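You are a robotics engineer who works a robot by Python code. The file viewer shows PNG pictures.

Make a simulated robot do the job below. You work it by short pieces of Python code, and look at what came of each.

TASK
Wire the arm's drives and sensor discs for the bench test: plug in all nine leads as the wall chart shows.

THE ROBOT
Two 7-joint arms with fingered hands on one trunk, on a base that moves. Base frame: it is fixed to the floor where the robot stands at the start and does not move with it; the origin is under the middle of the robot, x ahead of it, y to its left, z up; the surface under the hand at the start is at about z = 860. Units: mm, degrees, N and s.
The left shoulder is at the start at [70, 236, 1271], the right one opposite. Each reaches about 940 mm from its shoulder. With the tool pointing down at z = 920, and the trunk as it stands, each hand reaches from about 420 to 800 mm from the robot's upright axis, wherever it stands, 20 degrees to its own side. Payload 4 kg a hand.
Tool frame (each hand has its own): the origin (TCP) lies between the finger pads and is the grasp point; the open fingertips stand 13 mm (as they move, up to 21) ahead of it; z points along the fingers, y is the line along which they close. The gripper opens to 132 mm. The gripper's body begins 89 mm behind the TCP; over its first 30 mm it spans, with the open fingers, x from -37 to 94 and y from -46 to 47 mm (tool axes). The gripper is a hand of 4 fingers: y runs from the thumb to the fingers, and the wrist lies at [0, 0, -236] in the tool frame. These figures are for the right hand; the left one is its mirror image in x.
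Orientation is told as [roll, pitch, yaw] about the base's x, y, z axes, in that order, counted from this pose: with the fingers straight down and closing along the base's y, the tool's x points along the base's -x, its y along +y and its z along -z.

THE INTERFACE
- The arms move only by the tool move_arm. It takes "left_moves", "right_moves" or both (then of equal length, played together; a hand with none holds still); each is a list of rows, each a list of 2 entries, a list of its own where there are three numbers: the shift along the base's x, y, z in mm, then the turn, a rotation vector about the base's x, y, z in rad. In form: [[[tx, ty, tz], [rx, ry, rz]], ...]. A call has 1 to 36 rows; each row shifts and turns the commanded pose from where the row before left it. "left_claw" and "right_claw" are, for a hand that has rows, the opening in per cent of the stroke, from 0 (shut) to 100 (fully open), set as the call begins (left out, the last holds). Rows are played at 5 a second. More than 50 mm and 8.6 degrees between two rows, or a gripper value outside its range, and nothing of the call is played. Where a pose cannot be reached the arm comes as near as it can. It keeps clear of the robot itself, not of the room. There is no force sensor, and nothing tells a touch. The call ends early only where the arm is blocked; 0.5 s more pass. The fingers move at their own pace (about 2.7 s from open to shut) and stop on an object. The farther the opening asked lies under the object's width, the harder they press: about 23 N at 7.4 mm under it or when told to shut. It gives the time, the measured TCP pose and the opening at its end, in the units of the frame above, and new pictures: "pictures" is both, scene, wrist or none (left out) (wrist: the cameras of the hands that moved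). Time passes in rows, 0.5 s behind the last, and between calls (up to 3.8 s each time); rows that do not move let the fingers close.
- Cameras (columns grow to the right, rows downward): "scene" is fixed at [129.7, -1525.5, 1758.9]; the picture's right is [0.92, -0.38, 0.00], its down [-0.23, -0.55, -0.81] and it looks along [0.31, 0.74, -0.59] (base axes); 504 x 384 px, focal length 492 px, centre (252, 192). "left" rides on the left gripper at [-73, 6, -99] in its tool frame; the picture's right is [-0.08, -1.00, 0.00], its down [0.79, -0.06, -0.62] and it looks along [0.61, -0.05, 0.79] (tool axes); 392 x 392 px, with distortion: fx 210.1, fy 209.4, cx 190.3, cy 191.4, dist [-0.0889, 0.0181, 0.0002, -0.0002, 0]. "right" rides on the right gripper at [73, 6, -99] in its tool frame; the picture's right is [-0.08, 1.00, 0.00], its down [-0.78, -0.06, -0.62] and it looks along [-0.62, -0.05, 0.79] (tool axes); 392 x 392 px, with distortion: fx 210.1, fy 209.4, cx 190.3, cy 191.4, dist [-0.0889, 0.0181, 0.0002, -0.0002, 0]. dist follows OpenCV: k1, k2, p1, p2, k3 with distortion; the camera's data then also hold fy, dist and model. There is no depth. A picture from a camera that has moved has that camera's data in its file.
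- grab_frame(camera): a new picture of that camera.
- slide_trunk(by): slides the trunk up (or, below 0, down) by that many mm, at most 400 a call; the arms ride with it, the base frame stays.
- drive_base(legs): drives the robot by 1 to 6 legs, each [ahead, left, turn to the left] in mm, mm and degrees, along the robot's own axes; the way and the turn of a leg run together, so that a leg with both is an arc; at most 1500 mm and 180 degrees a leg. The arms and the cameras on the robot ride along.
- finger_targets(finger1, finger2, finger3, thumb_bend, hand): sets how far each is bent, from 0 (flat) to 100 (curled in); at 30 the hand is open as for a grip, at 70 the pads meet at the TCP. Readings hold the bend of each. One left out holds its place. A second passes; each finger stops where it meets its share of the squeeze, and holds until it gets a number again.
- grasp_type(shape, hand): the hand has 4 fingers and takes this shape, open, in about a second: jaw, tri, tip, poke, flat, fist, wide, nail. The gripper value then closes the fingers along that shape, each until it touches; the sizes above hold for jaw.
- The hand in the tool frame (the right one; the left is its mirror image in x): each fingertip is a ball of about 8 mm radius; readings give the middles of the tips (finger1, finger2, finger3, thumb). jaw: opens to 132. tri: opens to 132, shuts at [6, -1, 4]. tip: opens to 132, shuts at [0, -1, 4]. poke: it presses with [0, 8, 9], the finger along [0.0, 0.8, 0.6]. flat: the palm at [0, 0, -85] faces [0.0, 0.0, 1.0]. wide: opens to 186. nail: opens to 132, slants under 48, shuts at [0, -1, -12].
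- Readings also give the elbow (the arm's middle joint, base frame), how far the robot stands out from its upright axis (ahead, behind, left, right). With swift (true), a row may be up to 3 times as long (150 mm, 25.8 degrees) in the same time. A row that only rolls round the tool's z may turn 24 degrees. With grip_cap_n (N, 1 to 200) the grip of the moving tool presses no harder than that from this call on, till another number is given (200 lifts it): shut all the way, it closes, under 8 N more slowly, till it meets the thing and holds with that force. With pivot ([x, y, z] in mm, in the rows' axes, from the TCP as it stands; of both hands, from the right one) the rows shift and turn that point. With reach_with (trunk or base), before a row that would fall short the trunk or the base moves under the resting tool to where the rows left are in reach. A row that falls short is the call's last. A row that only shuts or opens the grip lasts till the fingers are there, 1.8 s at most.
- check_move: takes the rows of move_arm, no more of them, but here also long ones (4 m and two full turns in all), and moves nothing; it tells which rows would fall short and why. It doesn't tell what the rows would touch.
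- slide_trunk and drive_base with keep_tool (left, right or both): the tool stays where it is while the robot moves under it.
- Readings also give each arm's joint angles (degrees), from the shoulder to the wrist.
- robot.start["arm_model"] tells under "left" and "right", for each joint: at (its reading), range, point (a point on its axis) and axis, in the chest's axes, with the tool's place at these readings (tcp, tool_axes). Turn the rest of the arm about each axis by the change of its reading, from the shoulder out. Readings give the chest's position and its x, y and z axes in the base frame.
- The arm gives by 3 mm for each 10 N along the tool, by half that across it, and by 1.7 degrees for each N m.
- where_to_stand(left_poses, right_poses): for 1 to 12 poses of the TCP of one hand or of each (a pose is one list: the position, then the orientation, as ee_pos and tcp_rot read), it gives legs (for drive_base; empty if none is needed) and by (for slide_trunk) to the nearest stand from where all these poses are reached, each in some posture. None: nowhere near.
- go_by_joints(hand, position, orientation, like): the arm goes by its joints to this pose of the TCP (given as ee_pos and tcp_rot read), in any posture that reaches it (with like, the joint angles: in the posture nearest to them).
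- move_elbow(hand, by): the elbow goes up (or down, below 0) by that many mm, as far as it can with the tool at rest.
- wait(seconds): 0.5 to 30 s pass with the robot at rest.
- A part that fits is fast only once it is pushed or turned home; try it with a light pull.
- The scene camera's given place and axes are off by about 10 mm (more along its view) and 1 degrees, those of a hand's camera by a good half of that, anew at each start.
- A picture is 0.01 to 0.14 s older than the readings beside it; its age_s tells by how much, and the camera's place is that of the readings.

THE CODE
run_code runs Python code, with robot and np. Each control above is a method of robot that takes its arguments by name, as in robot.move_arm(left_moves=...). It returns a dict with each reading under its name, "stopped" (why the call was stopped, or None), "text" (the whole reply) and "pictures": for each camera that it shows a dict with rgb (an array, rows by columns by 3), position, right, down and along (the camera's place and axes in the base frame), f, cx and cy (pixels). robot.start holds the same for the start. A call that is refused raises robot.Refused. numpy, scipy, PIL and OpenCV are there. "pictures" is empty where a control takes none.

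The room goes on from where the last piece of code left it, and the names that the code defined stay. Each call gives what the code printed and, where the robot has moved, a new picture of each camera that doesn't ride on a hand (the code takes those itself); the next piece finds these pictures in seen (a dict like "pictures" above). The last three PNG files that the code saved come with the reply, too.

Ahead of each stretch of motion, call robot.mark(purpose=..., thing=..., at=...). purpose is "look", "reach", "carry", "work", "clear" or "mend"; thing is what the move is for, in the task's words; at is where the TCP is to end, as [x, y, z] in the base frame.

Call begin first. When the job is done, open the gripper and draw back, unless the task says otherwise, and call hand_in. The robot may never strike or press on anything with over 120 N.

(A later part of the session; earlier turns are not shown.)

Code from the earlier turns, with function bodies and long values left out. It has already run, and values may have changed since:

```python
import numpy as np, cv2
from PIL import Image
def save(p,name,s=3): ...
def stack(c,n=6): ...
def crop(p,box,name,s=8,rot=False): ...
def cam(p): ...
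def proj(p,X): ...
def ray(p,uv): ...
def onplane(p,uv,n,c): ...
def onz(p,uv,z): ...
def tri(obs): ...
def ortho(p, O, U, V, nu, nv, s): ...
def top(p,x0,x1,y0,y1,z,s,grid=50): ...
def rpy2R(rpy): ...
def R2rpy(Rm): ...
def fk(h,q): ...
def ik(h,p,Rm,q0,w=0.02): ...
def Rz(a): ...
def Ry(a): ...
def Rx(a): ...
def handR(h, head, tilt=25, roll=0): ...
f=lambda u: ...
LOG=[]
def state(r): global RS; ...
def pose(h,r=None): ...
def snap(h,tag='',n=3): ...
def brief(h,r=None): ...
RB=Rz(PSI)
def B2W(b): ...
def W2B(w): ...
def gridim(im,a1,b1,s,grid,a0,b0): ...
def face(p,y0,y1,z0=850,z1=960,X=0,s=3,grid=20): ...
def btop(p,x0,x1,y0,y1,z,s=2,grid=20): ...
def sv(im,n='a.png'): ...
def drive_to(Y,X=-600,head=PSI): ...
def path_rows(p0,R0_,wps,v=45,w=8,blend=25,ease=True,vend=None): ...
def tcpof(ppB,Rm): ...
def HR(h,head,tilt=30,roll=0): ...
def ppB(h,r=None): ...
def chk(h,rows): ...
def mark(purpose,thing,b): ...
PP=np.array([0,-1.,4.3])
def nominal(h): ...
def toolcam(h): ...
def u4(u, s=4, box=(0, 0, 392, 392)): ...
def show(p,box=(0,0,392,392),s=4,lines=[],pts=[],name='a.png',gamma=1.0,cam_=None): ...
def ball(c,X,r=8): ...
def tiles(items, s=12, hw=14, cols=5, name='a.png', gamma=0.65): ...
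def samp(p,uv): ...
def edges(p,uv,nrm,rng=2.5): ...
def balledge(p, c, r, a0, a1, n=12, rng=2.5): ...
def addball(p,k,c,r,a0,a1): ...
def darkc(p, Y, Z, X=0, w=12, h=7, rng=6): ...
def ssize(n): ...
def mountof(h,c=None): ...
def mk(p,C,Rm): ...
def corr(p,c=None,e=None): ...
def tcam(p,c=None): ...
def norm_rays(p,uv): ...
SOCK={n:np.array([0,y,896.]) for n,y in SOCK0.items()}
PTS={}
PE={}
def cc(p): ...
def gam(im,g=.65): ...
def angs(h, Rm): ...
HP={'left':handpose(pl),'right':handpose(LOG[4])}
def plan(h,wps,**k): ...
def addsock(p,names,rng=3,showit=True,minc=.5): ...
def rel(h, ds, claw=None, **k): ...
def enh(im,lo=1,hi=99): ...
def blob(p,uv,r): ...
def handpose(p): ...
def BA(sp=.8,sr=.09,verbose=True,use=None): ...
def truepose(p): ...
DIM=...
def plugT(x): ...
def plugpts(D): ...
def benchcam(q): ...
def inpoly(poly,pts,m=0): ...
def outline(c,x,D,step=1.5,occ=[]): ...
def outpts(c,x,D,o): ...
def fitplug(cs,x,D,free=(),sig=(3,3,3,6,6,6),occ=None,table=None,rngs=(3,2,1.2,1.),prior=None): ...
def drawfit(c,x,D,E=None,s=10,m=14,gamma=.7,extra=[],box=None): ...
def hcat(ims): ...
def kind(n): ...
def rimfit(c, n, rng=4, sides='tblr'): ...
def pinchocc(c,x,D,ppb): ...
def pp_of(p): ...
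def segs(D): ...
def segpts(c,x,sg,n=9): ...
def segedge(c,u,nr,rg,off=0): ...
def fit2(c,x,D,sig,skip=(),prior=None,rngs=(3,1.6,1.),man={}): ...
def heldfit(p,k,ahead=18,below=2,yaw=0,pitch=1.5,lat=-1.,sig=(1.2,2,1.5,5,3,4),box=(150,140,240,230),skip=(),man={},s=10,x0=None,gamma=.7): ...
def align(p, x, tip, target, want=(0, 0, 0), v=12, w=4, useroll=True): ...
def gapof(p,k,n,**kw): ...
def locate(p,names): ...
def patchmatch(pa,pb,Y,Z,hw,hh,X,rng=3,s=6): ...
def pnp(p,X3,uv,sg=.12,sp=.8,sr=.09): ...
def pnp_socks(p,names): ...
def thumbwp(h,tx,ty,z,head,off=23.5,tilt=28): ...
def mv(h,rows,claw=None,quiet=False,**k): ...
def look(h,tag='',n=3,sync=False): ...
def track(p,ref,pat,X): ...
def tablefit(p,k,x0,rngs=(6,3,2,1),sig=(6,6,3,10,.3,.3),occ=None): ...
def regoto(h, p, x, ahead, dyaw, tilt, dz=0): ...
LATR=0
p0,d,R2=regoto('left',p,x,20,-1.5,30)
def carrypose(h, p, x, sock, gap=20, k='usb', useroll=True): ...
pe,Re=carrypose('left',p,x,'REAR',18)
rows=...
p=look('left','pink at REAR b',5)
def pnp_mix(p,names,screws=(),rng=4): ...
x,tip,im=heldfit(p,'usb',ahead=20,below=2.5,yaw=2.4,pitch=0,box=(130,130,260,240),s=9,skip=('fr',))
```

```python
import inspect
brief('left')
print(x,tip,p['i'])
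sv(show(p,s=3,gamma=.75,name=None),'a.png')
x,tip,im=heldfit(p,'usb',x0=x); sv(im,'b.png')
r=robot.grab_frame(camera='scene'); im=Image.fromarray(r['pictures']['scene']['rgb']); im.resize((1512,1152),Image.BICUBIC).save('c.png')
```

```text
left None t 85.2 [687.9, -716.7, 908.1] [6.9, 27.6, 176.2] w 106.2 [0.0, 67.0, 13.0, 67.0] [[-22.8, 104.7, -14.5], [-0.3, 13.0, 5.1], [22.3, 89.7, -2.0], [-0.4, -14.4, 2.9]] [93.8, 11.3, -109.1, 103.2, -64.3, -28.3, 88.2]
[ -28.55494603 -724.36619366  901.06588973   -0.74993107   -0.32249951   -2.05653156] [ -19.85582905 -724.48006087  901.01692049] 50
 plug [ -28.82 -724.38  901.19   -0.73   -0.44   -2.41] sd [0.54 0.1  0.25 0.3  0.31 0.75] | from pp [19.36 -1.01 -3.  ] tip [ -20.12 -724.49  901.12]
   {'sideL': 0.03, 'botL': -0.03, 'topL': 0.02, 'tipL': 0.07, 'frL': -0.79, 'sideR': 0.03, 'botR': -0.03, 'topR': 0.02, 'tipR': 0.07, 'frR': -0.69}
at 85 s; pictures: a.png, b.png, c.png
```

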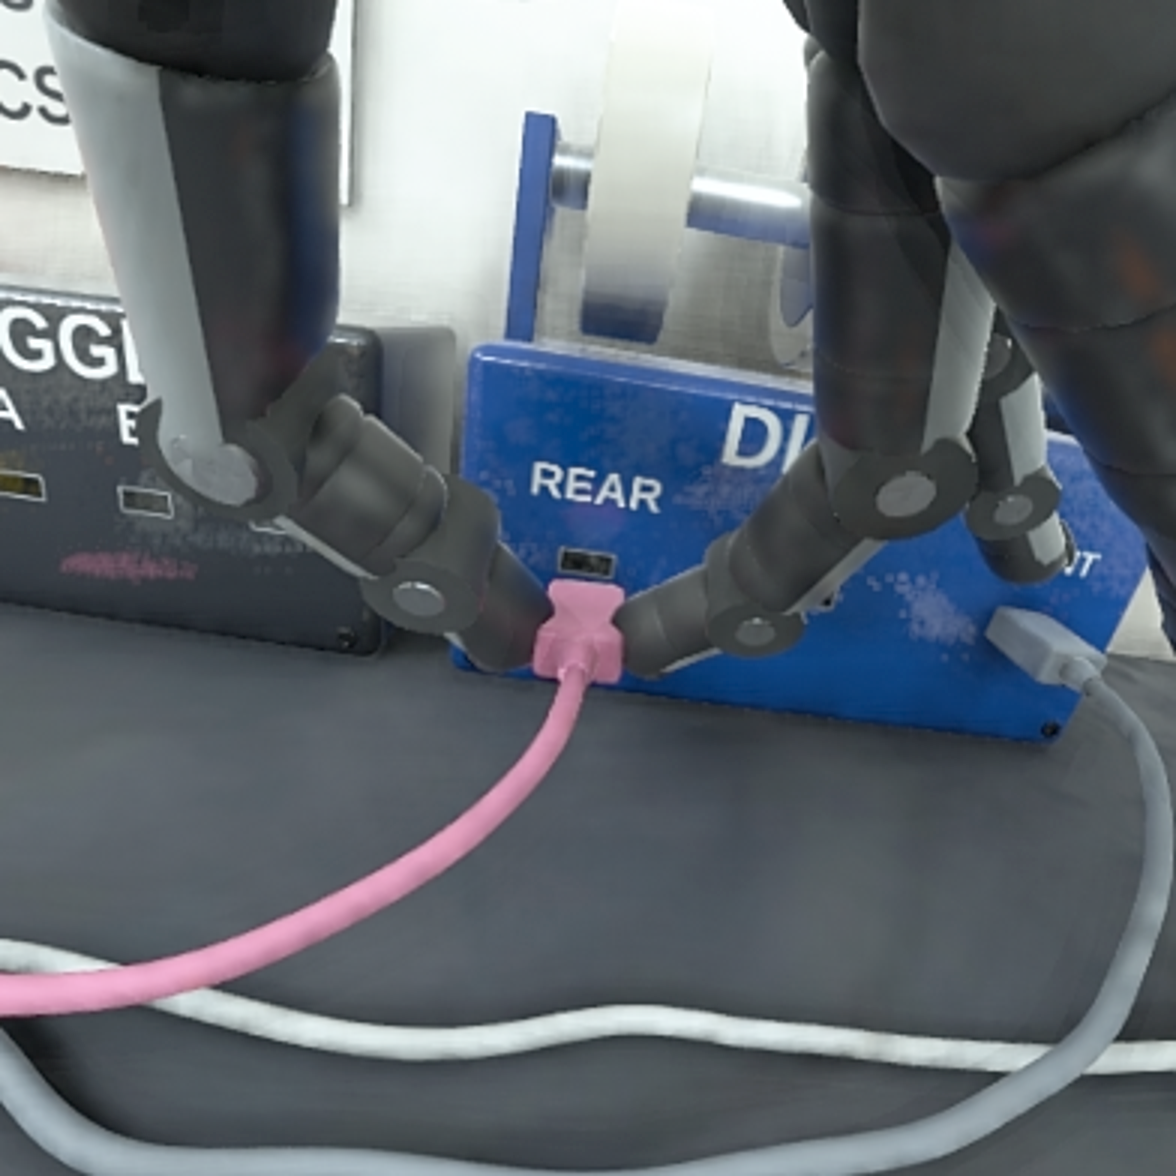

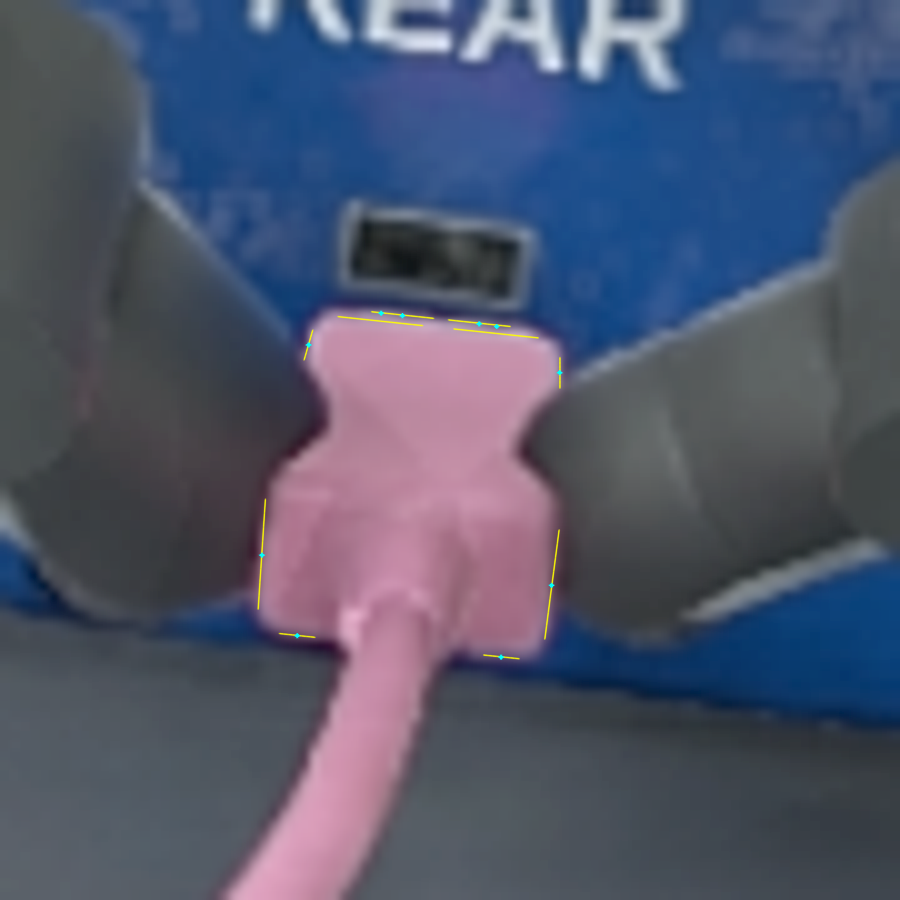

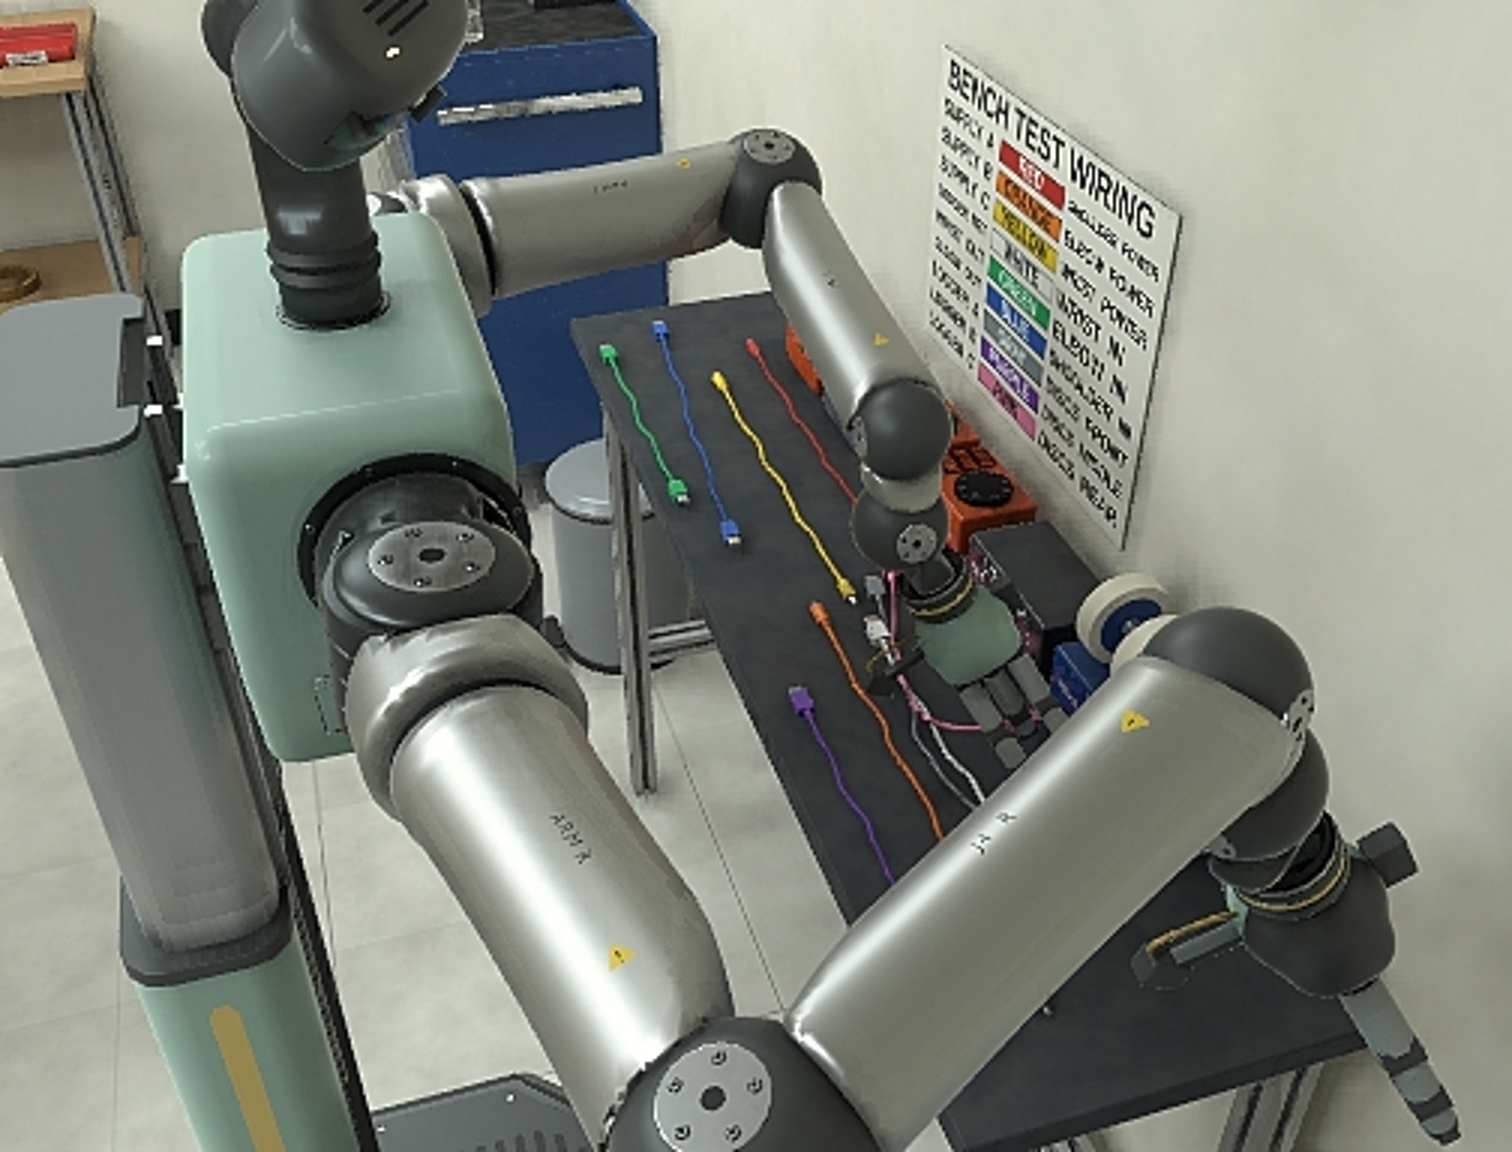

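```python
mark('carry','pink lead plug to DISCS REAR',SOCK['REAR']+[-33,0,3])
ref=p
mv('left',align(p,x,tip,SOCK['REAR']-[5,0,0],want=(-1,0,-0.5)))
p=look('left')
pat=[(-723.5,921,15,5),(-775,940,9,6),(-610,935,10,7),(-606.4,900.2,10,6),(-800,885,12,8)]
sv(face(cc(ref),-870,-560,860,960,X=-1.6,s=4),'c.png')
sv(show(p,s=3,gamma=.75,name=None),'a.png')
```

```text
tip shift [13.5   0.95 -0.92] turn [ 1.91 -0.47 -0.28]
left t 86.2 w 106.2 [0.0, 67.0, 13.0, 67.0] cmd [ -34.8 -720.8  902.3] read [ -33.9 -720.4  902.7] q [94.0, 10.0, -109.0, 100.0, -65.0, -28.0, 86.0]
  pic 51 pp [ -33.5  -720.26  902.4 ] ang [-2.6  28.03 -4.27]
at 86 s; pictures: scene, c.png, a.png
```

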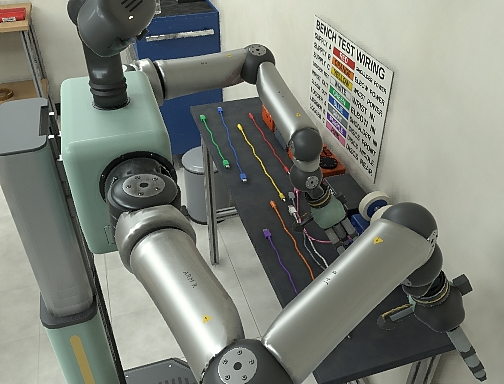

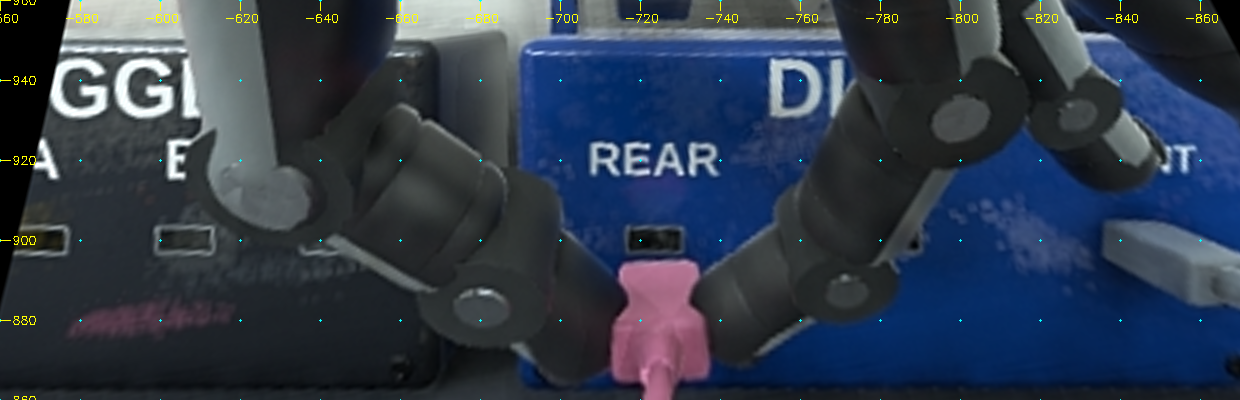

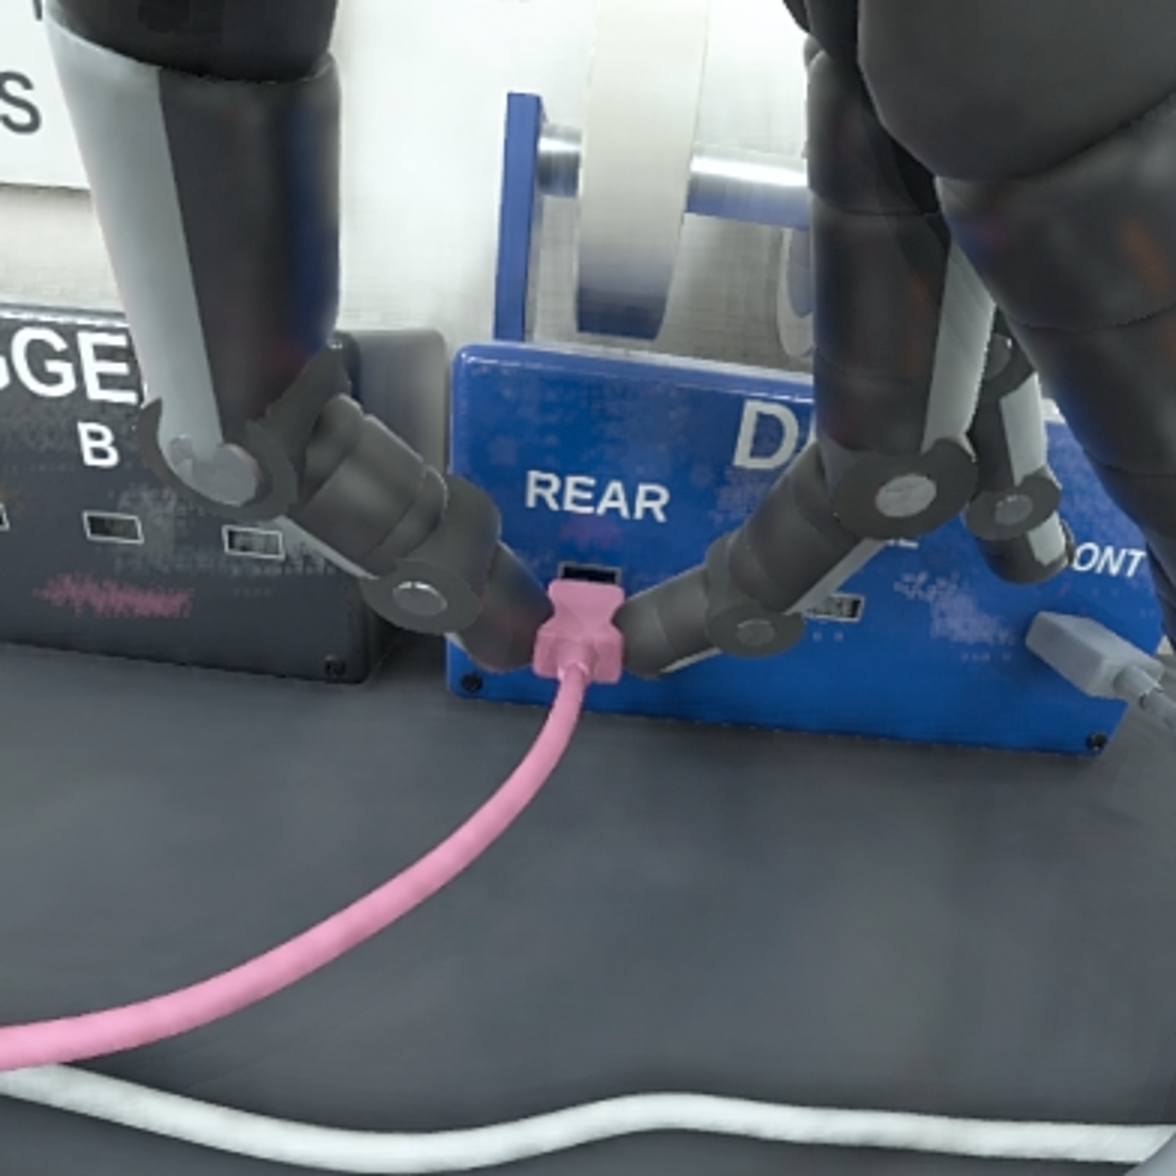

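```python
print(PTS)
pnp_mix(p,['B','C'],['scL'])
track(p,ref,[(-715,920,9,5.5),(-732,920,9,5.5),(-758,938,7,8),(-590,938,9,8),(-606.4,900.2,9,5.5)],-1.7)
x,tip,im=heldfit(p,'usb',ahead=19.5,below=3,yaw=1.8,pitch=0); sv(im,'b.png')
print(tip-SOCK['REAR'])
```

```text
{'gRL': array([ -68.38293252, -677.67711998,  868.8864199 ]), 'gRR': array([ -84.5794804 , -678.64648769,  868.64615704]), 'gFL': array([ -68.22859866, -703.56166616,  868.95597461]), 'gFR': array([ -84.38459687, -702.42448905,  869.80921115]), 'gTL': array([ -69.95298067, -711.01481838,  866.95376097]), 'gTR': array([ -82.34837778, -712.22177704,  866.4278282 ]), 'scL': array([  -1.06351823, -661.12874786,  867.27069673]), 'scD': array([  -1.58596887, -696.76340178,  867.82420795]), 'scE': array([   6.90750241, -870.83952205,  863.52517198]), 'gBL': array([ -68.89600081, -675.66124151,  861.49228007]), 'gBR': array([ -84.05824647, -681.14850039,  858.1090083 ])}
  pnp {'B': [0.22, -0.1], 'C': [0.04, -0.22], 'scL': [-0.39, 0.6]} sd [0.51 0.29 0.27] pp [ -33.28 -721.1   902.65]
  tracked 4 rms 0.03 pp [ -34.13 -721.48  902.7 ]
 plug [ -14.71 -723.32  899.68   -1.01   -0.16   -1.14] sd [0.54 0.1  0.25 0.31 0.31 0.76] | from pp [19.49 -0.94 -3.02] tip [  -6.01 -723.47  899.66]
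   {'sideL': 0.03, 'botL': -0.04, 'topL': 0.03, 'tipL': 0.06, 'frL': -0.76, 'sideR': 0.04, 'botR': -0.02, 'topR': 0.03, 'tipR': 0.09, 'frR': -0.71}
[-4.38640402  0.06735706 -0.54492944]
at 86 s; pictures: b.png
```

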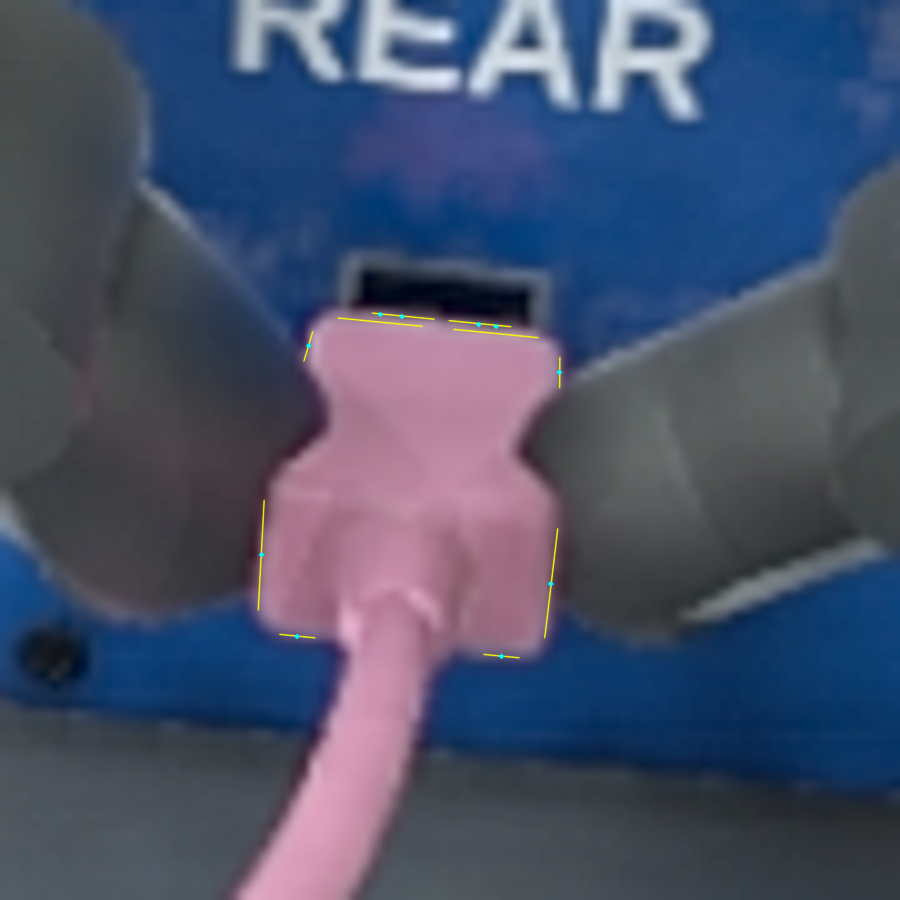

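```python
mark('work','pink lead plug into DISCS REAR',SOCK['REAR']+[-20,2,3])
p51=p; pat=[(-715,920,9,5.5),(-732,920,9,5.5),(-758,938,7,8),(-595,938,7,8),(-606.4,900.2,9,5.5),(-642.4,900.2,9,5.5),(-783.5,900.2,8,5)]
rel('left',[(2,0,.3),(2,0,.05),(2,0,0),(2.5,0,0),(2.5,0,0),(2.5,0,0)])
p=look('left'); track(p,p51,pat,-1.7)
print('moved',(pp_of(p)-pp_of(p51)).round(2))
x,tip,im=heldfit(p,'usb',ahead=19,below=3,yaw=1.8,pitch=0,skip=('tip',)); sv(hcat([im,face(cc(p),-760,-690,865,935,X=-1.6,s=10,grid=5)]),'b.png')
```

```text
left t 87.8 w 106.2 [0.0, 67.0, 13.0, 67.0] cmd [ -21.3 -720.8  902.6] read [ -24.9 -722.1  902.9] q [94.0, 10.0, -109.0, 98.0, -64.0, -27.0, 84.0]
  pic 52 pp [ -24.21 -721.5   902.24] ang [-2.7  28.05 -4.16]
  tracked 5 rms 0.06 pp [ -24.76 -722.25  902.92]
moved [ 9.37 -0.76  0.22]
 plug [  -5.8  -723.56  900.41    0.27    0.87   -1.09] sd [0.6  0.12 0.3  0.34 0.74 0.82] | from pp [19.   -0.4  -2.51] tip [   2.9  -723.52  900.54]
   {'sideL': -0.07, 'botL': 0.04, 'topL': 0.11, 'frL': 0.22, 'sideR': -0.08, 'botR': -0.04, 'topR': 0.12, 'frR': -0.52}
at 88 s; pictures: scene, b.png
```

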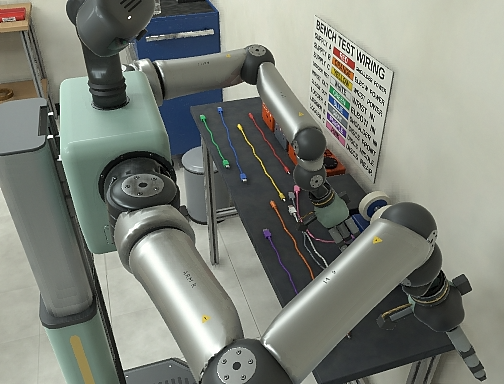

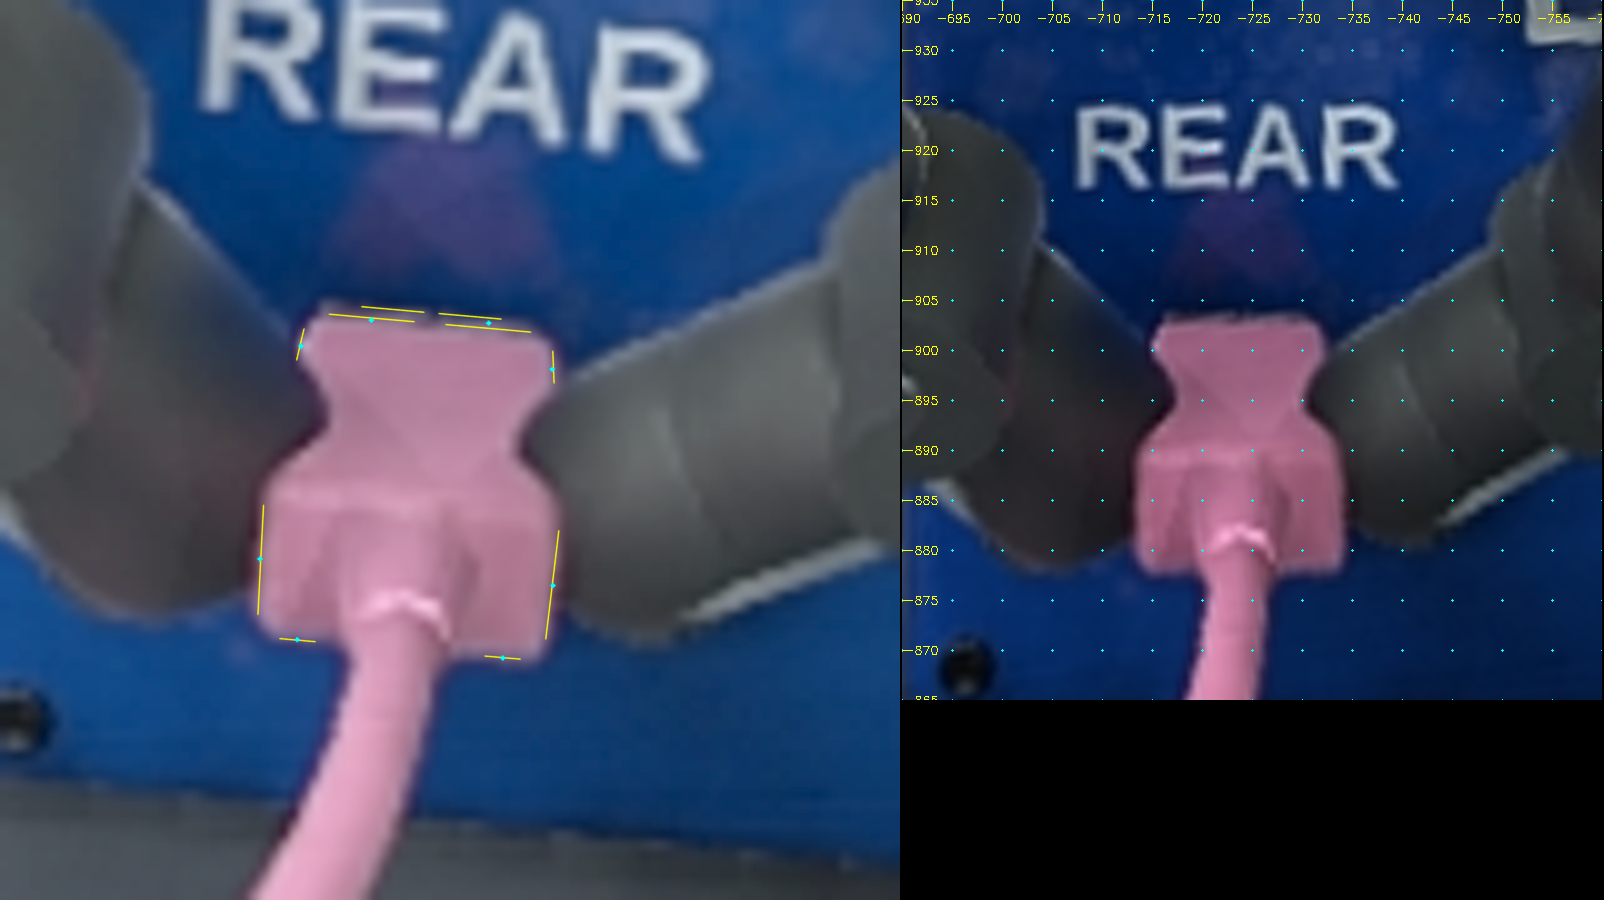

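```python
rel('left',[(2,.4,0,0,0,-.3),(2,.3,0,0,0,-.3),(1.5,.2,.5,0,0,-.3),(1.5,.1,-1),(1.2,0,.5),(1,0,0),(0,0,0)])
p=look('left'); track(p,p51,pat,-1.7)
print('moved',(pp_of(p)-pp_of(p51)).round(2),'cmd',13.5+9.2)
x,tip,im=heldfit(p,'usb',ahead=18,below=2.5,yaw=3,pitch=0,skip=('tip',)); sv(hcat([im,face(cc(p),-760,-690,865,935,X=-1.6,s=10,grid=5)]),'b.png')
sv(show(p,s=3,gamma=.75,name=None),'a.png')
```

```text
left t 89.2 w 106.1 [0.0, 67.0, 12.0, 67.0] cmd [ -12.1 -719.8  902.6] read [ -18.6 -721.1  903.1] q [94.0, 10.0, -109.0, 97.0, -62.0, -26.0, 81.0]
  pic 53 pp [ -18.08 -720.36  901.97] ang [-4.06 27.94 -4.18]
  tracked 5 rms 0.04 pp [ -19.17 -721.62  902.51]
moved [14.96 -0.14 -0.19] cmd 22.7
 plug [  -1.25 -723.4   900.29   -0.79    0.58    0.12] sd [0.55 0.1  0.25 0.3  0.59 0.77] | from pp [18.   -0.5  -2.22] tip [   7.45 -723.52  900.38]
   {'sideL': 0.0, 'botL': -0.0, 'topL': -0.0, 'frL': -0.01, 'sideR': 0.0, 'botR': -0.0, 'topR': 0.0, 'frR': -0.01}
at 89 s; pictures: scene, b.png, a.png
```

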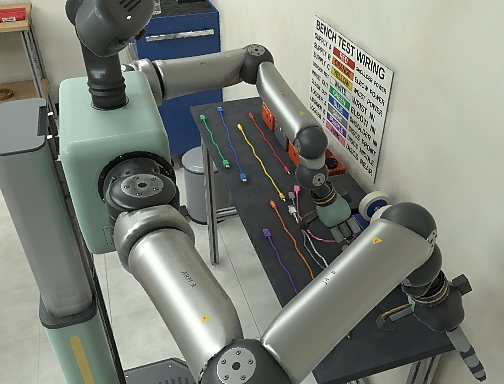

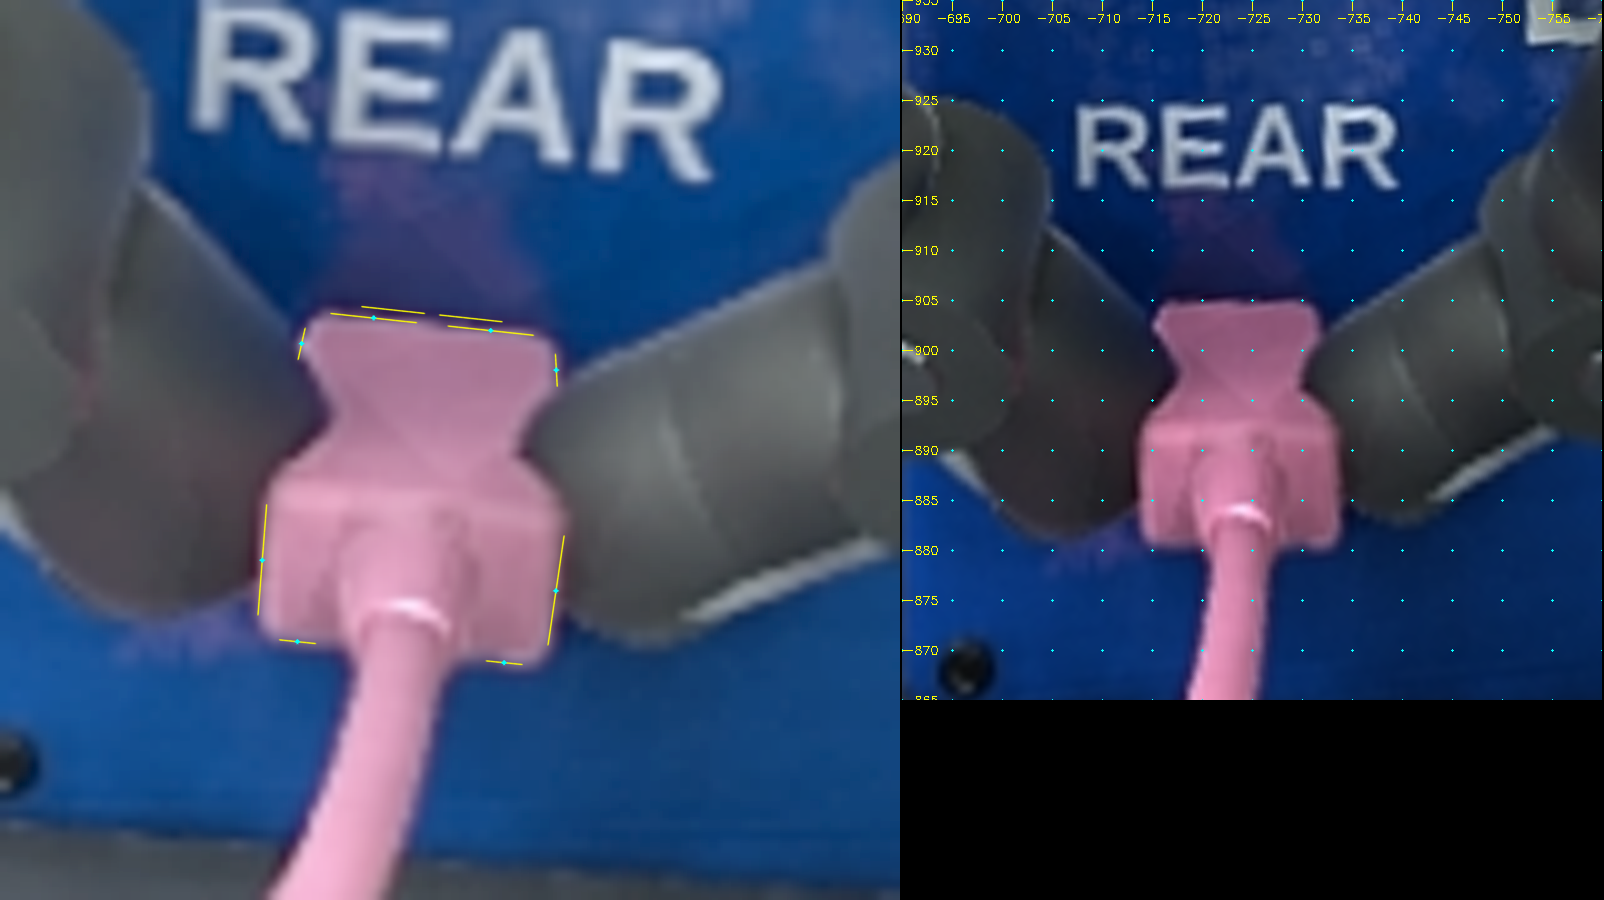

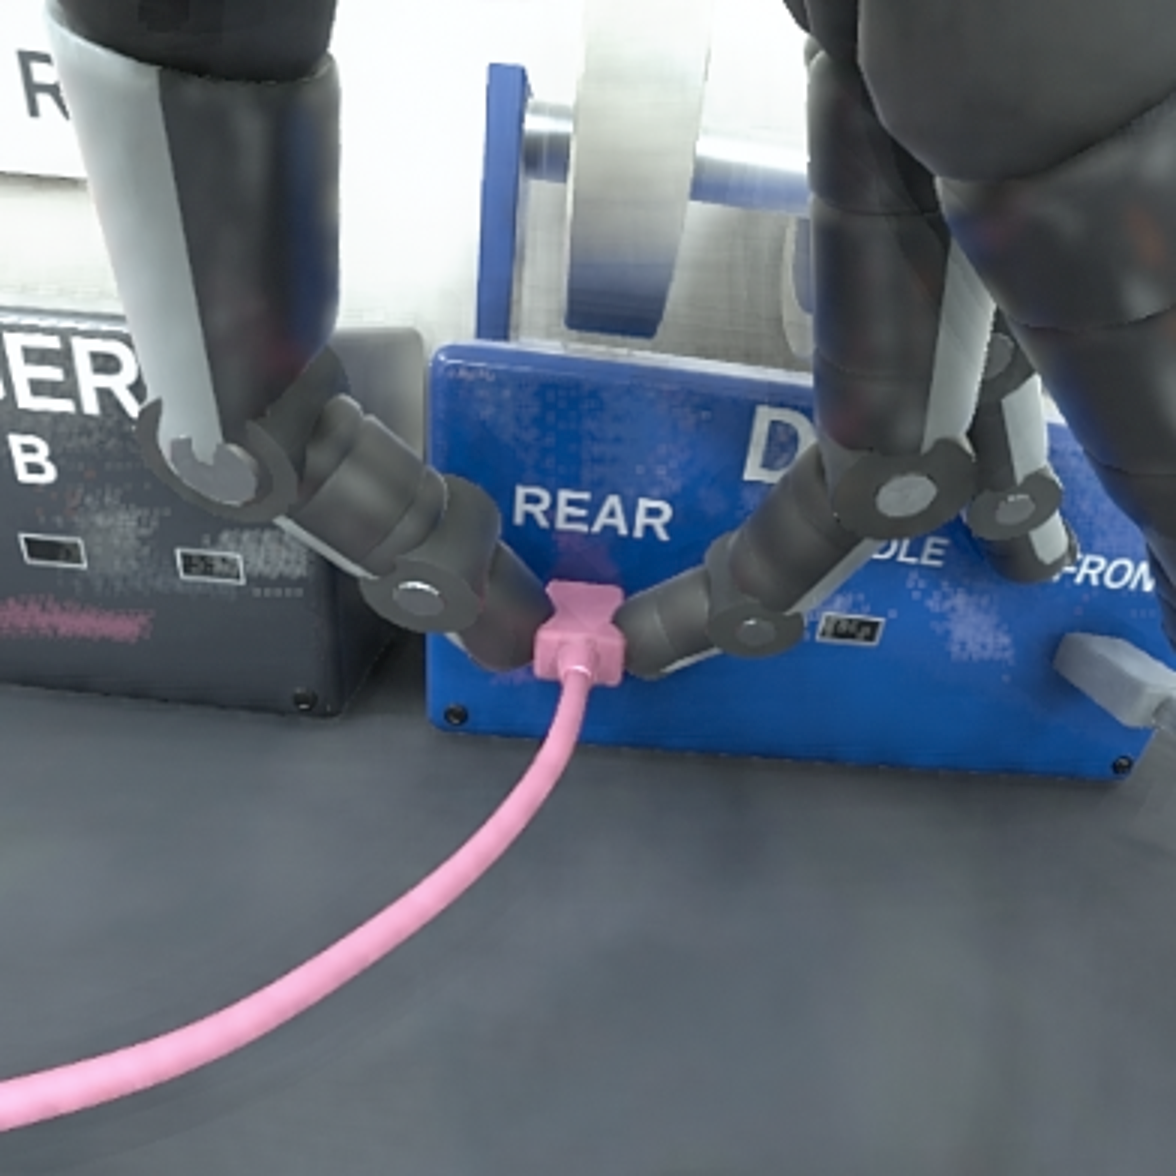

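```python
p53=p
rel('left',[(-3.5,0,0),(-3.5,-.5,0),(-3,-.5,0),(0,0,0)])
p=look('left'); track(p,p51,pat,-1.7)
print('moved',(pp_of(p)-pp_of(p51)).round(2),'cmd',12.7)
x,tip,im=heldfit(p,'usb',ahead=18.5,below=2.2,yaw=3,pitch=0,skip=('tip',)); sv(hcat([im,face(cc(p),-760,-690,865,935,X=-1.6,s=10,grid=5)]),'b.png')
```

```text
left t 90.1 w 106.1 [0.0, 67.0, 12.0, 67.0] cmd [ -22.1 -720.8  902.6] read [ -21.2 -720.1  901.8] q [94.0, 10.0, -110.0, 98.0, -62.0, -27.0, 83.0]
  pic 54 pp [ -20.9  -720.02  901.75] ang [-3.66 28.51 -4.25]
  tracked 5 rms 0.05 pp [ -20.39 -721.58  902.6 ]
moved [13.74 -0.09 -0.1 ] cmd 12.7
 plug [  -0.64 -723.5   900.05   -0.89    1.48   -0.62] sd [0.61 0.11 0.26 0.32 0.62 0.78] | from pp [19.84 -0.64 -2.55] tip [   8.06 -723.63  900.28]
   {'sideL': 0.03, 'botL': -0.01, 'topL': 0.07, 'frL': -0.09, 'sideR': 0.03, 'botR': 0.01, 'topR': 0.07, 'frR': -0.0}
at 90 s; pictures: scene, b.png
```

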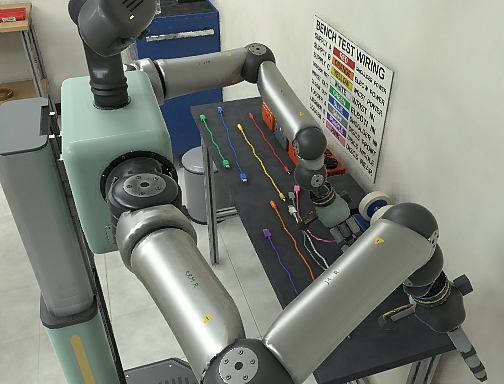

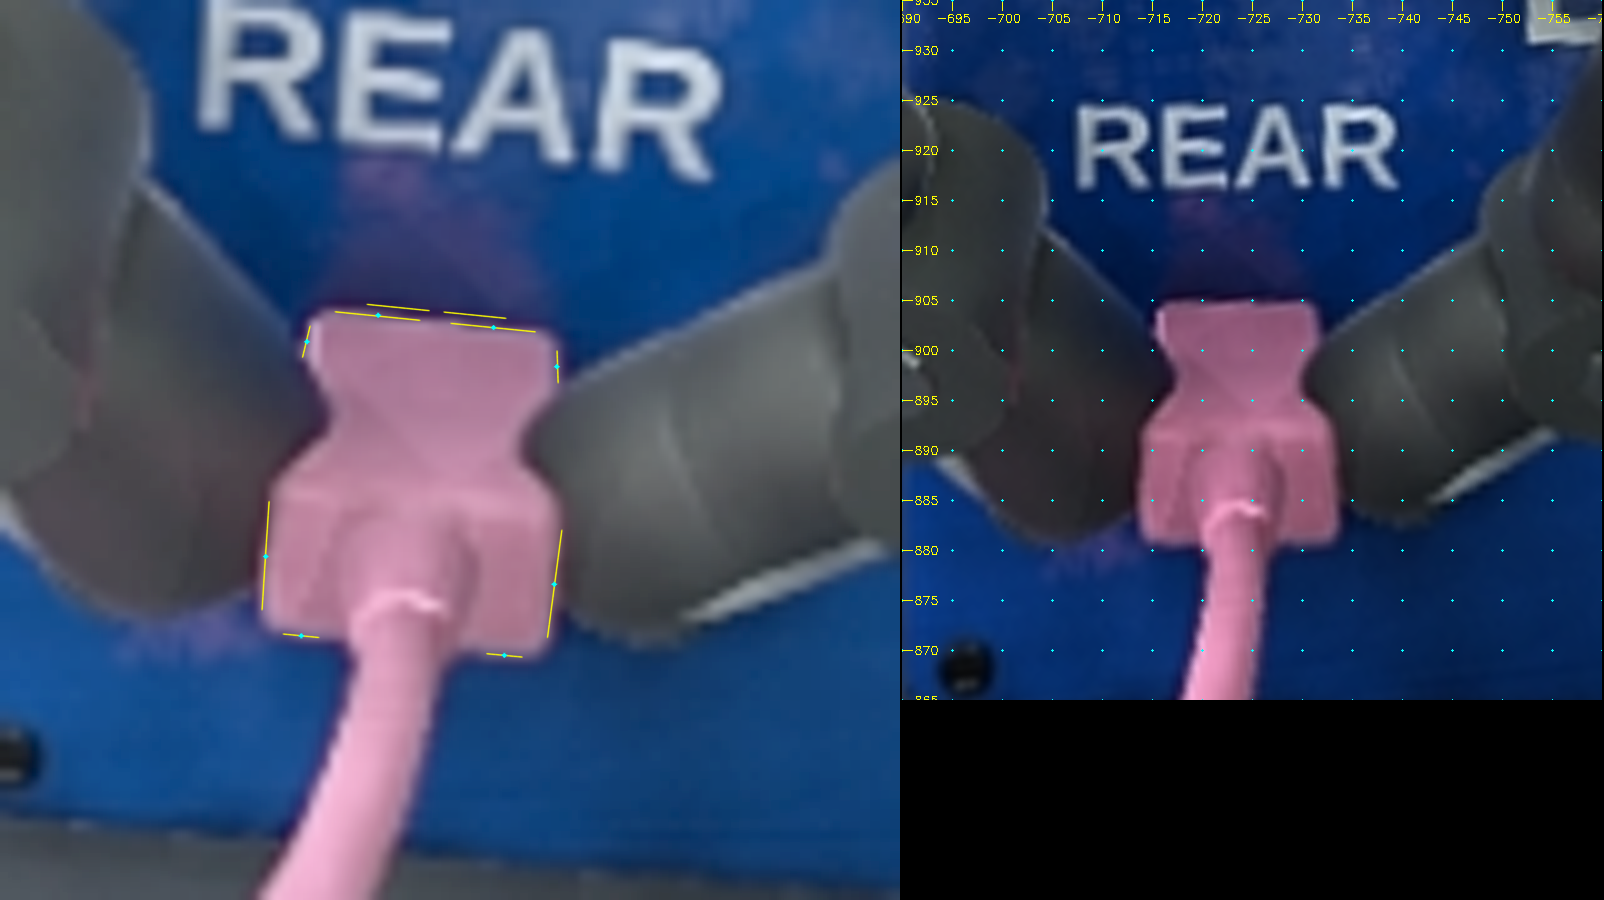

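```python
def seenby(b,n=6,m=15):
    o=[]
    for i,q in enumerate(LOG):
        try:
            c=benchcam(cc(q)); d=np.array(b)-c['position']
            if d@c['along']<20: continue
            if np.degrees(np.arccos(d@c['along']/np.linalg.norm(d)))>55: continue
            u=proj(c,b)[0]
            if m<u[0]<392-m and m<u[1]<392-m: o.append((round(np.linalg.norm(d)),i,q['hand'],u.round().tolist()))
        except Exception as e: pass
    return sorted(o)[:n]
print(type(LOG),seenby([-205,-975,865]))
pr=look('right',sync=True)
sv(show(pr,s=2,gamma=.75,name=None),'b.png')
o=seenby([-205,-975,865],3)
sv(np.vstack([gam(btop(cc(LOG[i]),-260,-70,-1060,-800,865,s=3)) for _,i,_,_ in o[:2]]),'a.png')
```

```text
<class 'list'> [(296, 23, 'left', [109.0, 206.0]), (299, 22, 'left', [108.0, 229.0]), (300, 20, 'left', [117.0, 220.0]), (301, 21, 'left', [109.0, 224.0]), (358, 45, 'left', [102.0, 236.0]), (358, 47, 'left', [140.0, 240.0])]
  pic 55 pp [  -58.01 -1162.91  1063.19] ang [-4.29 29.7   0.18]
at 90 s; pictures: b.png, a.png
```

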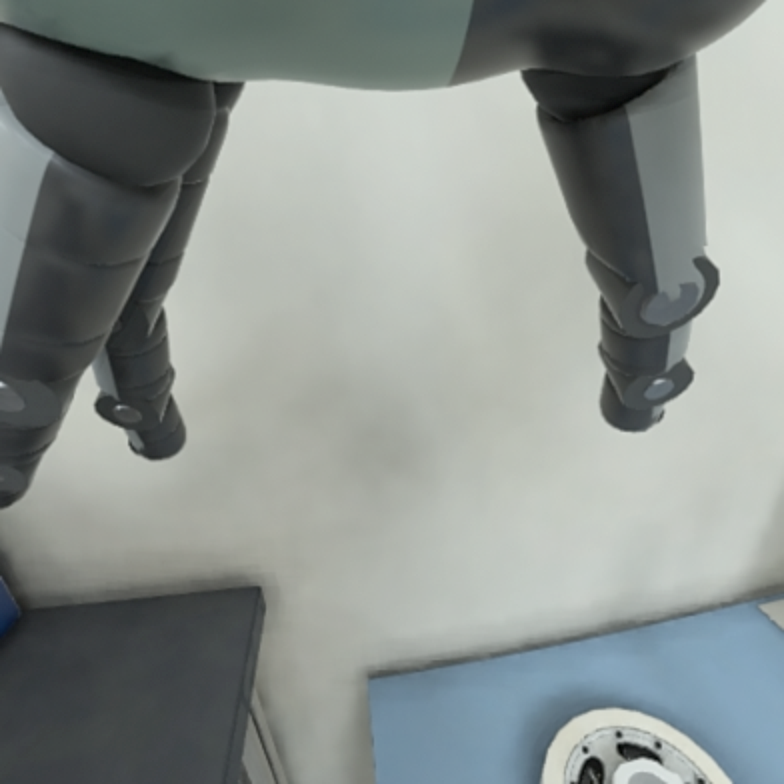

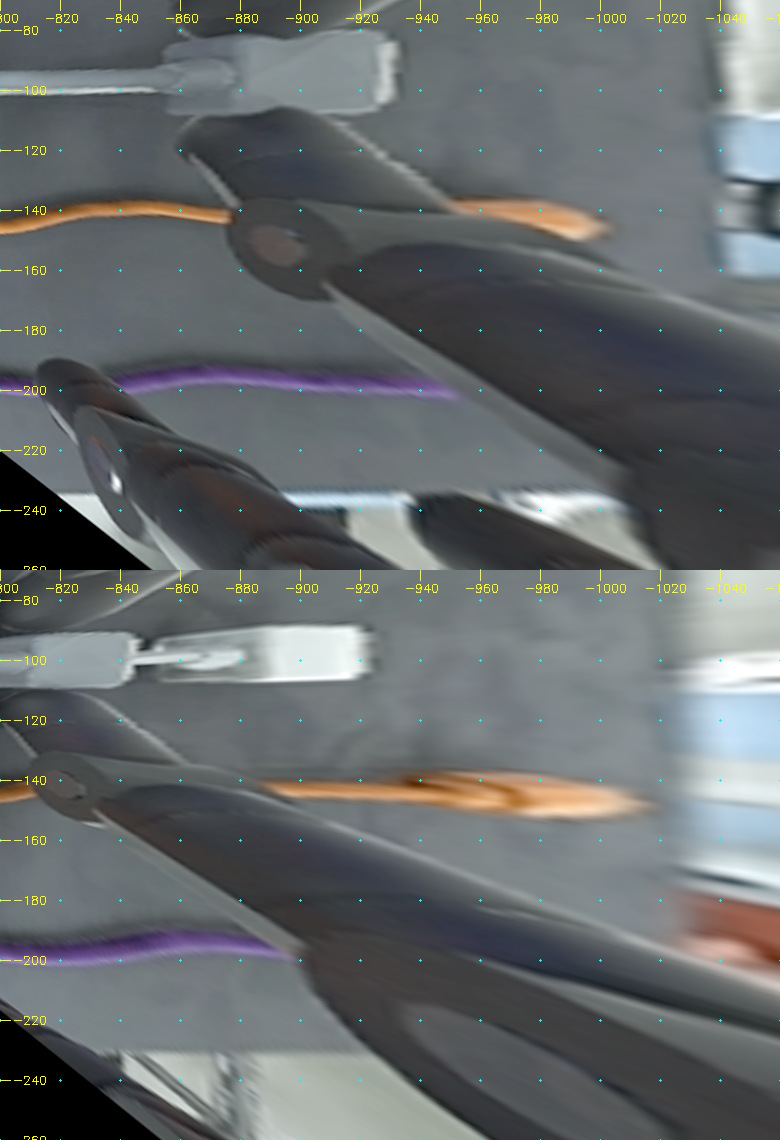

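```python
h='left'
p0=W2B(HP[h][0]+HP[h][1]@PP); R0=HP[h][1]
wps=[(p0+[-10,0,20],R0),(p0+[-45,-25,55],HR(h,-15,28)),(np.array([-170,-880,960]),HR(h,-70,28)),(np.array([-202,-950,905]),HR(h,-90,28))]
rows=plan(h,wps); chk(h,rows)
chk(h,plan(h,wps+[(np.array([-202,-975,871]),HR(h,-90,28))]))
print(RS['left_elbow'] if 'left_elbow' in RS else RS.keys())
print(robot.start['arm_model']['left'])
```

```text
13 every row is in reach
left fingertips at the last pose, as now bent (base frame): [[417.0, -894.0, 910.0], [505.0, -930.0, 904.0], [427.0, -941.0, 921.0], [531.0, -931.0, 906.0]]
14 every row is in reach
left fingertips at the last pose, as now bent (base frame): [[414.0, -919.0, 876.0], [503.0, -956.0, 870.0], [425.0, -966.0, 887.0], [529.0, -957.0, 872.0]]
[575.8, -409.7, 1287.2]
{'at': [130.1, 8.94, -86.51, 116.09, -78.95, 39.38, -67.62], 'range': [[-66.0, 170.0], [-23.0, 147.0], [-147.0, 147.0], [2.0, 144.0], [-84.0, 84.0], [-115.0, 115.0], [-172.0, 172.0]], 'point': [[66.3, 164.5, 0.2], [66.3, 237.7, 0.1], [144.9, 254.0, 66.6], [330.6, 261.2, 226.4], [280.0, -15.3, 205.2], [326.3, -34.4, 144.8], [326.6, -34.6, 89.8]], 'axis': [[0.0, -1.0, 0.0017], [-0.6463, 0.0013, 0.7631], [-0.7538, -0.1566, -0.6382], [0.6523, -0.0615, -0.7554], [-0.7117, 0.2929, -0.6385], [0.3807, 0.9247, -0.0002], [-0.0048, 0.0022, 1.0]], 'slides': [False, False, False, False, False, False, False], 'tcp': [327.4, -35.0, -91.6], 'tool_axes': [[-1.0, 0.0, -0.0048], [0.0, 1.0, -0.0022], [0.0048, -0.0022, -1.0]]}
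at 90 s; pictures: scene
```

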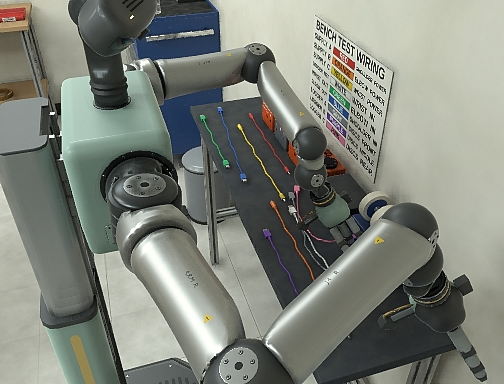

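```python
h='left'
mark('clear','pink lead plug in DISCS REAR',p0+[-14,0,24])
Z0=[[0,0,0],[0,0,0]]
mv(h,[Z0]+plan(h,[(p0+[-14,0,24],R0)],v=14,ease=False),19)
mark('reach','purple lead, right plug',[-202,-950,905])
mv(h,plan(h,[(p0+[-55,-35,60],HR(h,-20,28)),(np.array([-170,-880,955]),HR(h,-70,28)),(np.array([-202,-950,902]),HR(h,-90,28))]),15)
p=look(h)
sv(show(p,s=3,gamma=.75,name=None),'a.png')
sv(gam(btop(cc(p),-250,-110,-1030,-880,866,s=6,grid=10)),'b.png')
```

```text
left t 92.2 w 24.9 [1.0, 62.0, 5.0, 62.0] cmd [ -36.1 -720.8  926.6] read [ -37.5 -721.7  926.2] q [96.0, 11.0, -108.0, 102.0, -66.0, -26.0, 87.0]
left t 95.9 w 18.7 [1.0, 64.0, 1.0, 64.0] cmd [-202. -950.  902.] read [-201.9 -951.1  900.8] q [94.0, -8.0, -110.0, 92.0, -41.0, -2.0, 10.0]
  pic 56 pp [-201.58 -951.26  900.91] ang [-90.15  28.14   0.03]
at 96 s; pictures: scene, a.png, b.png
```

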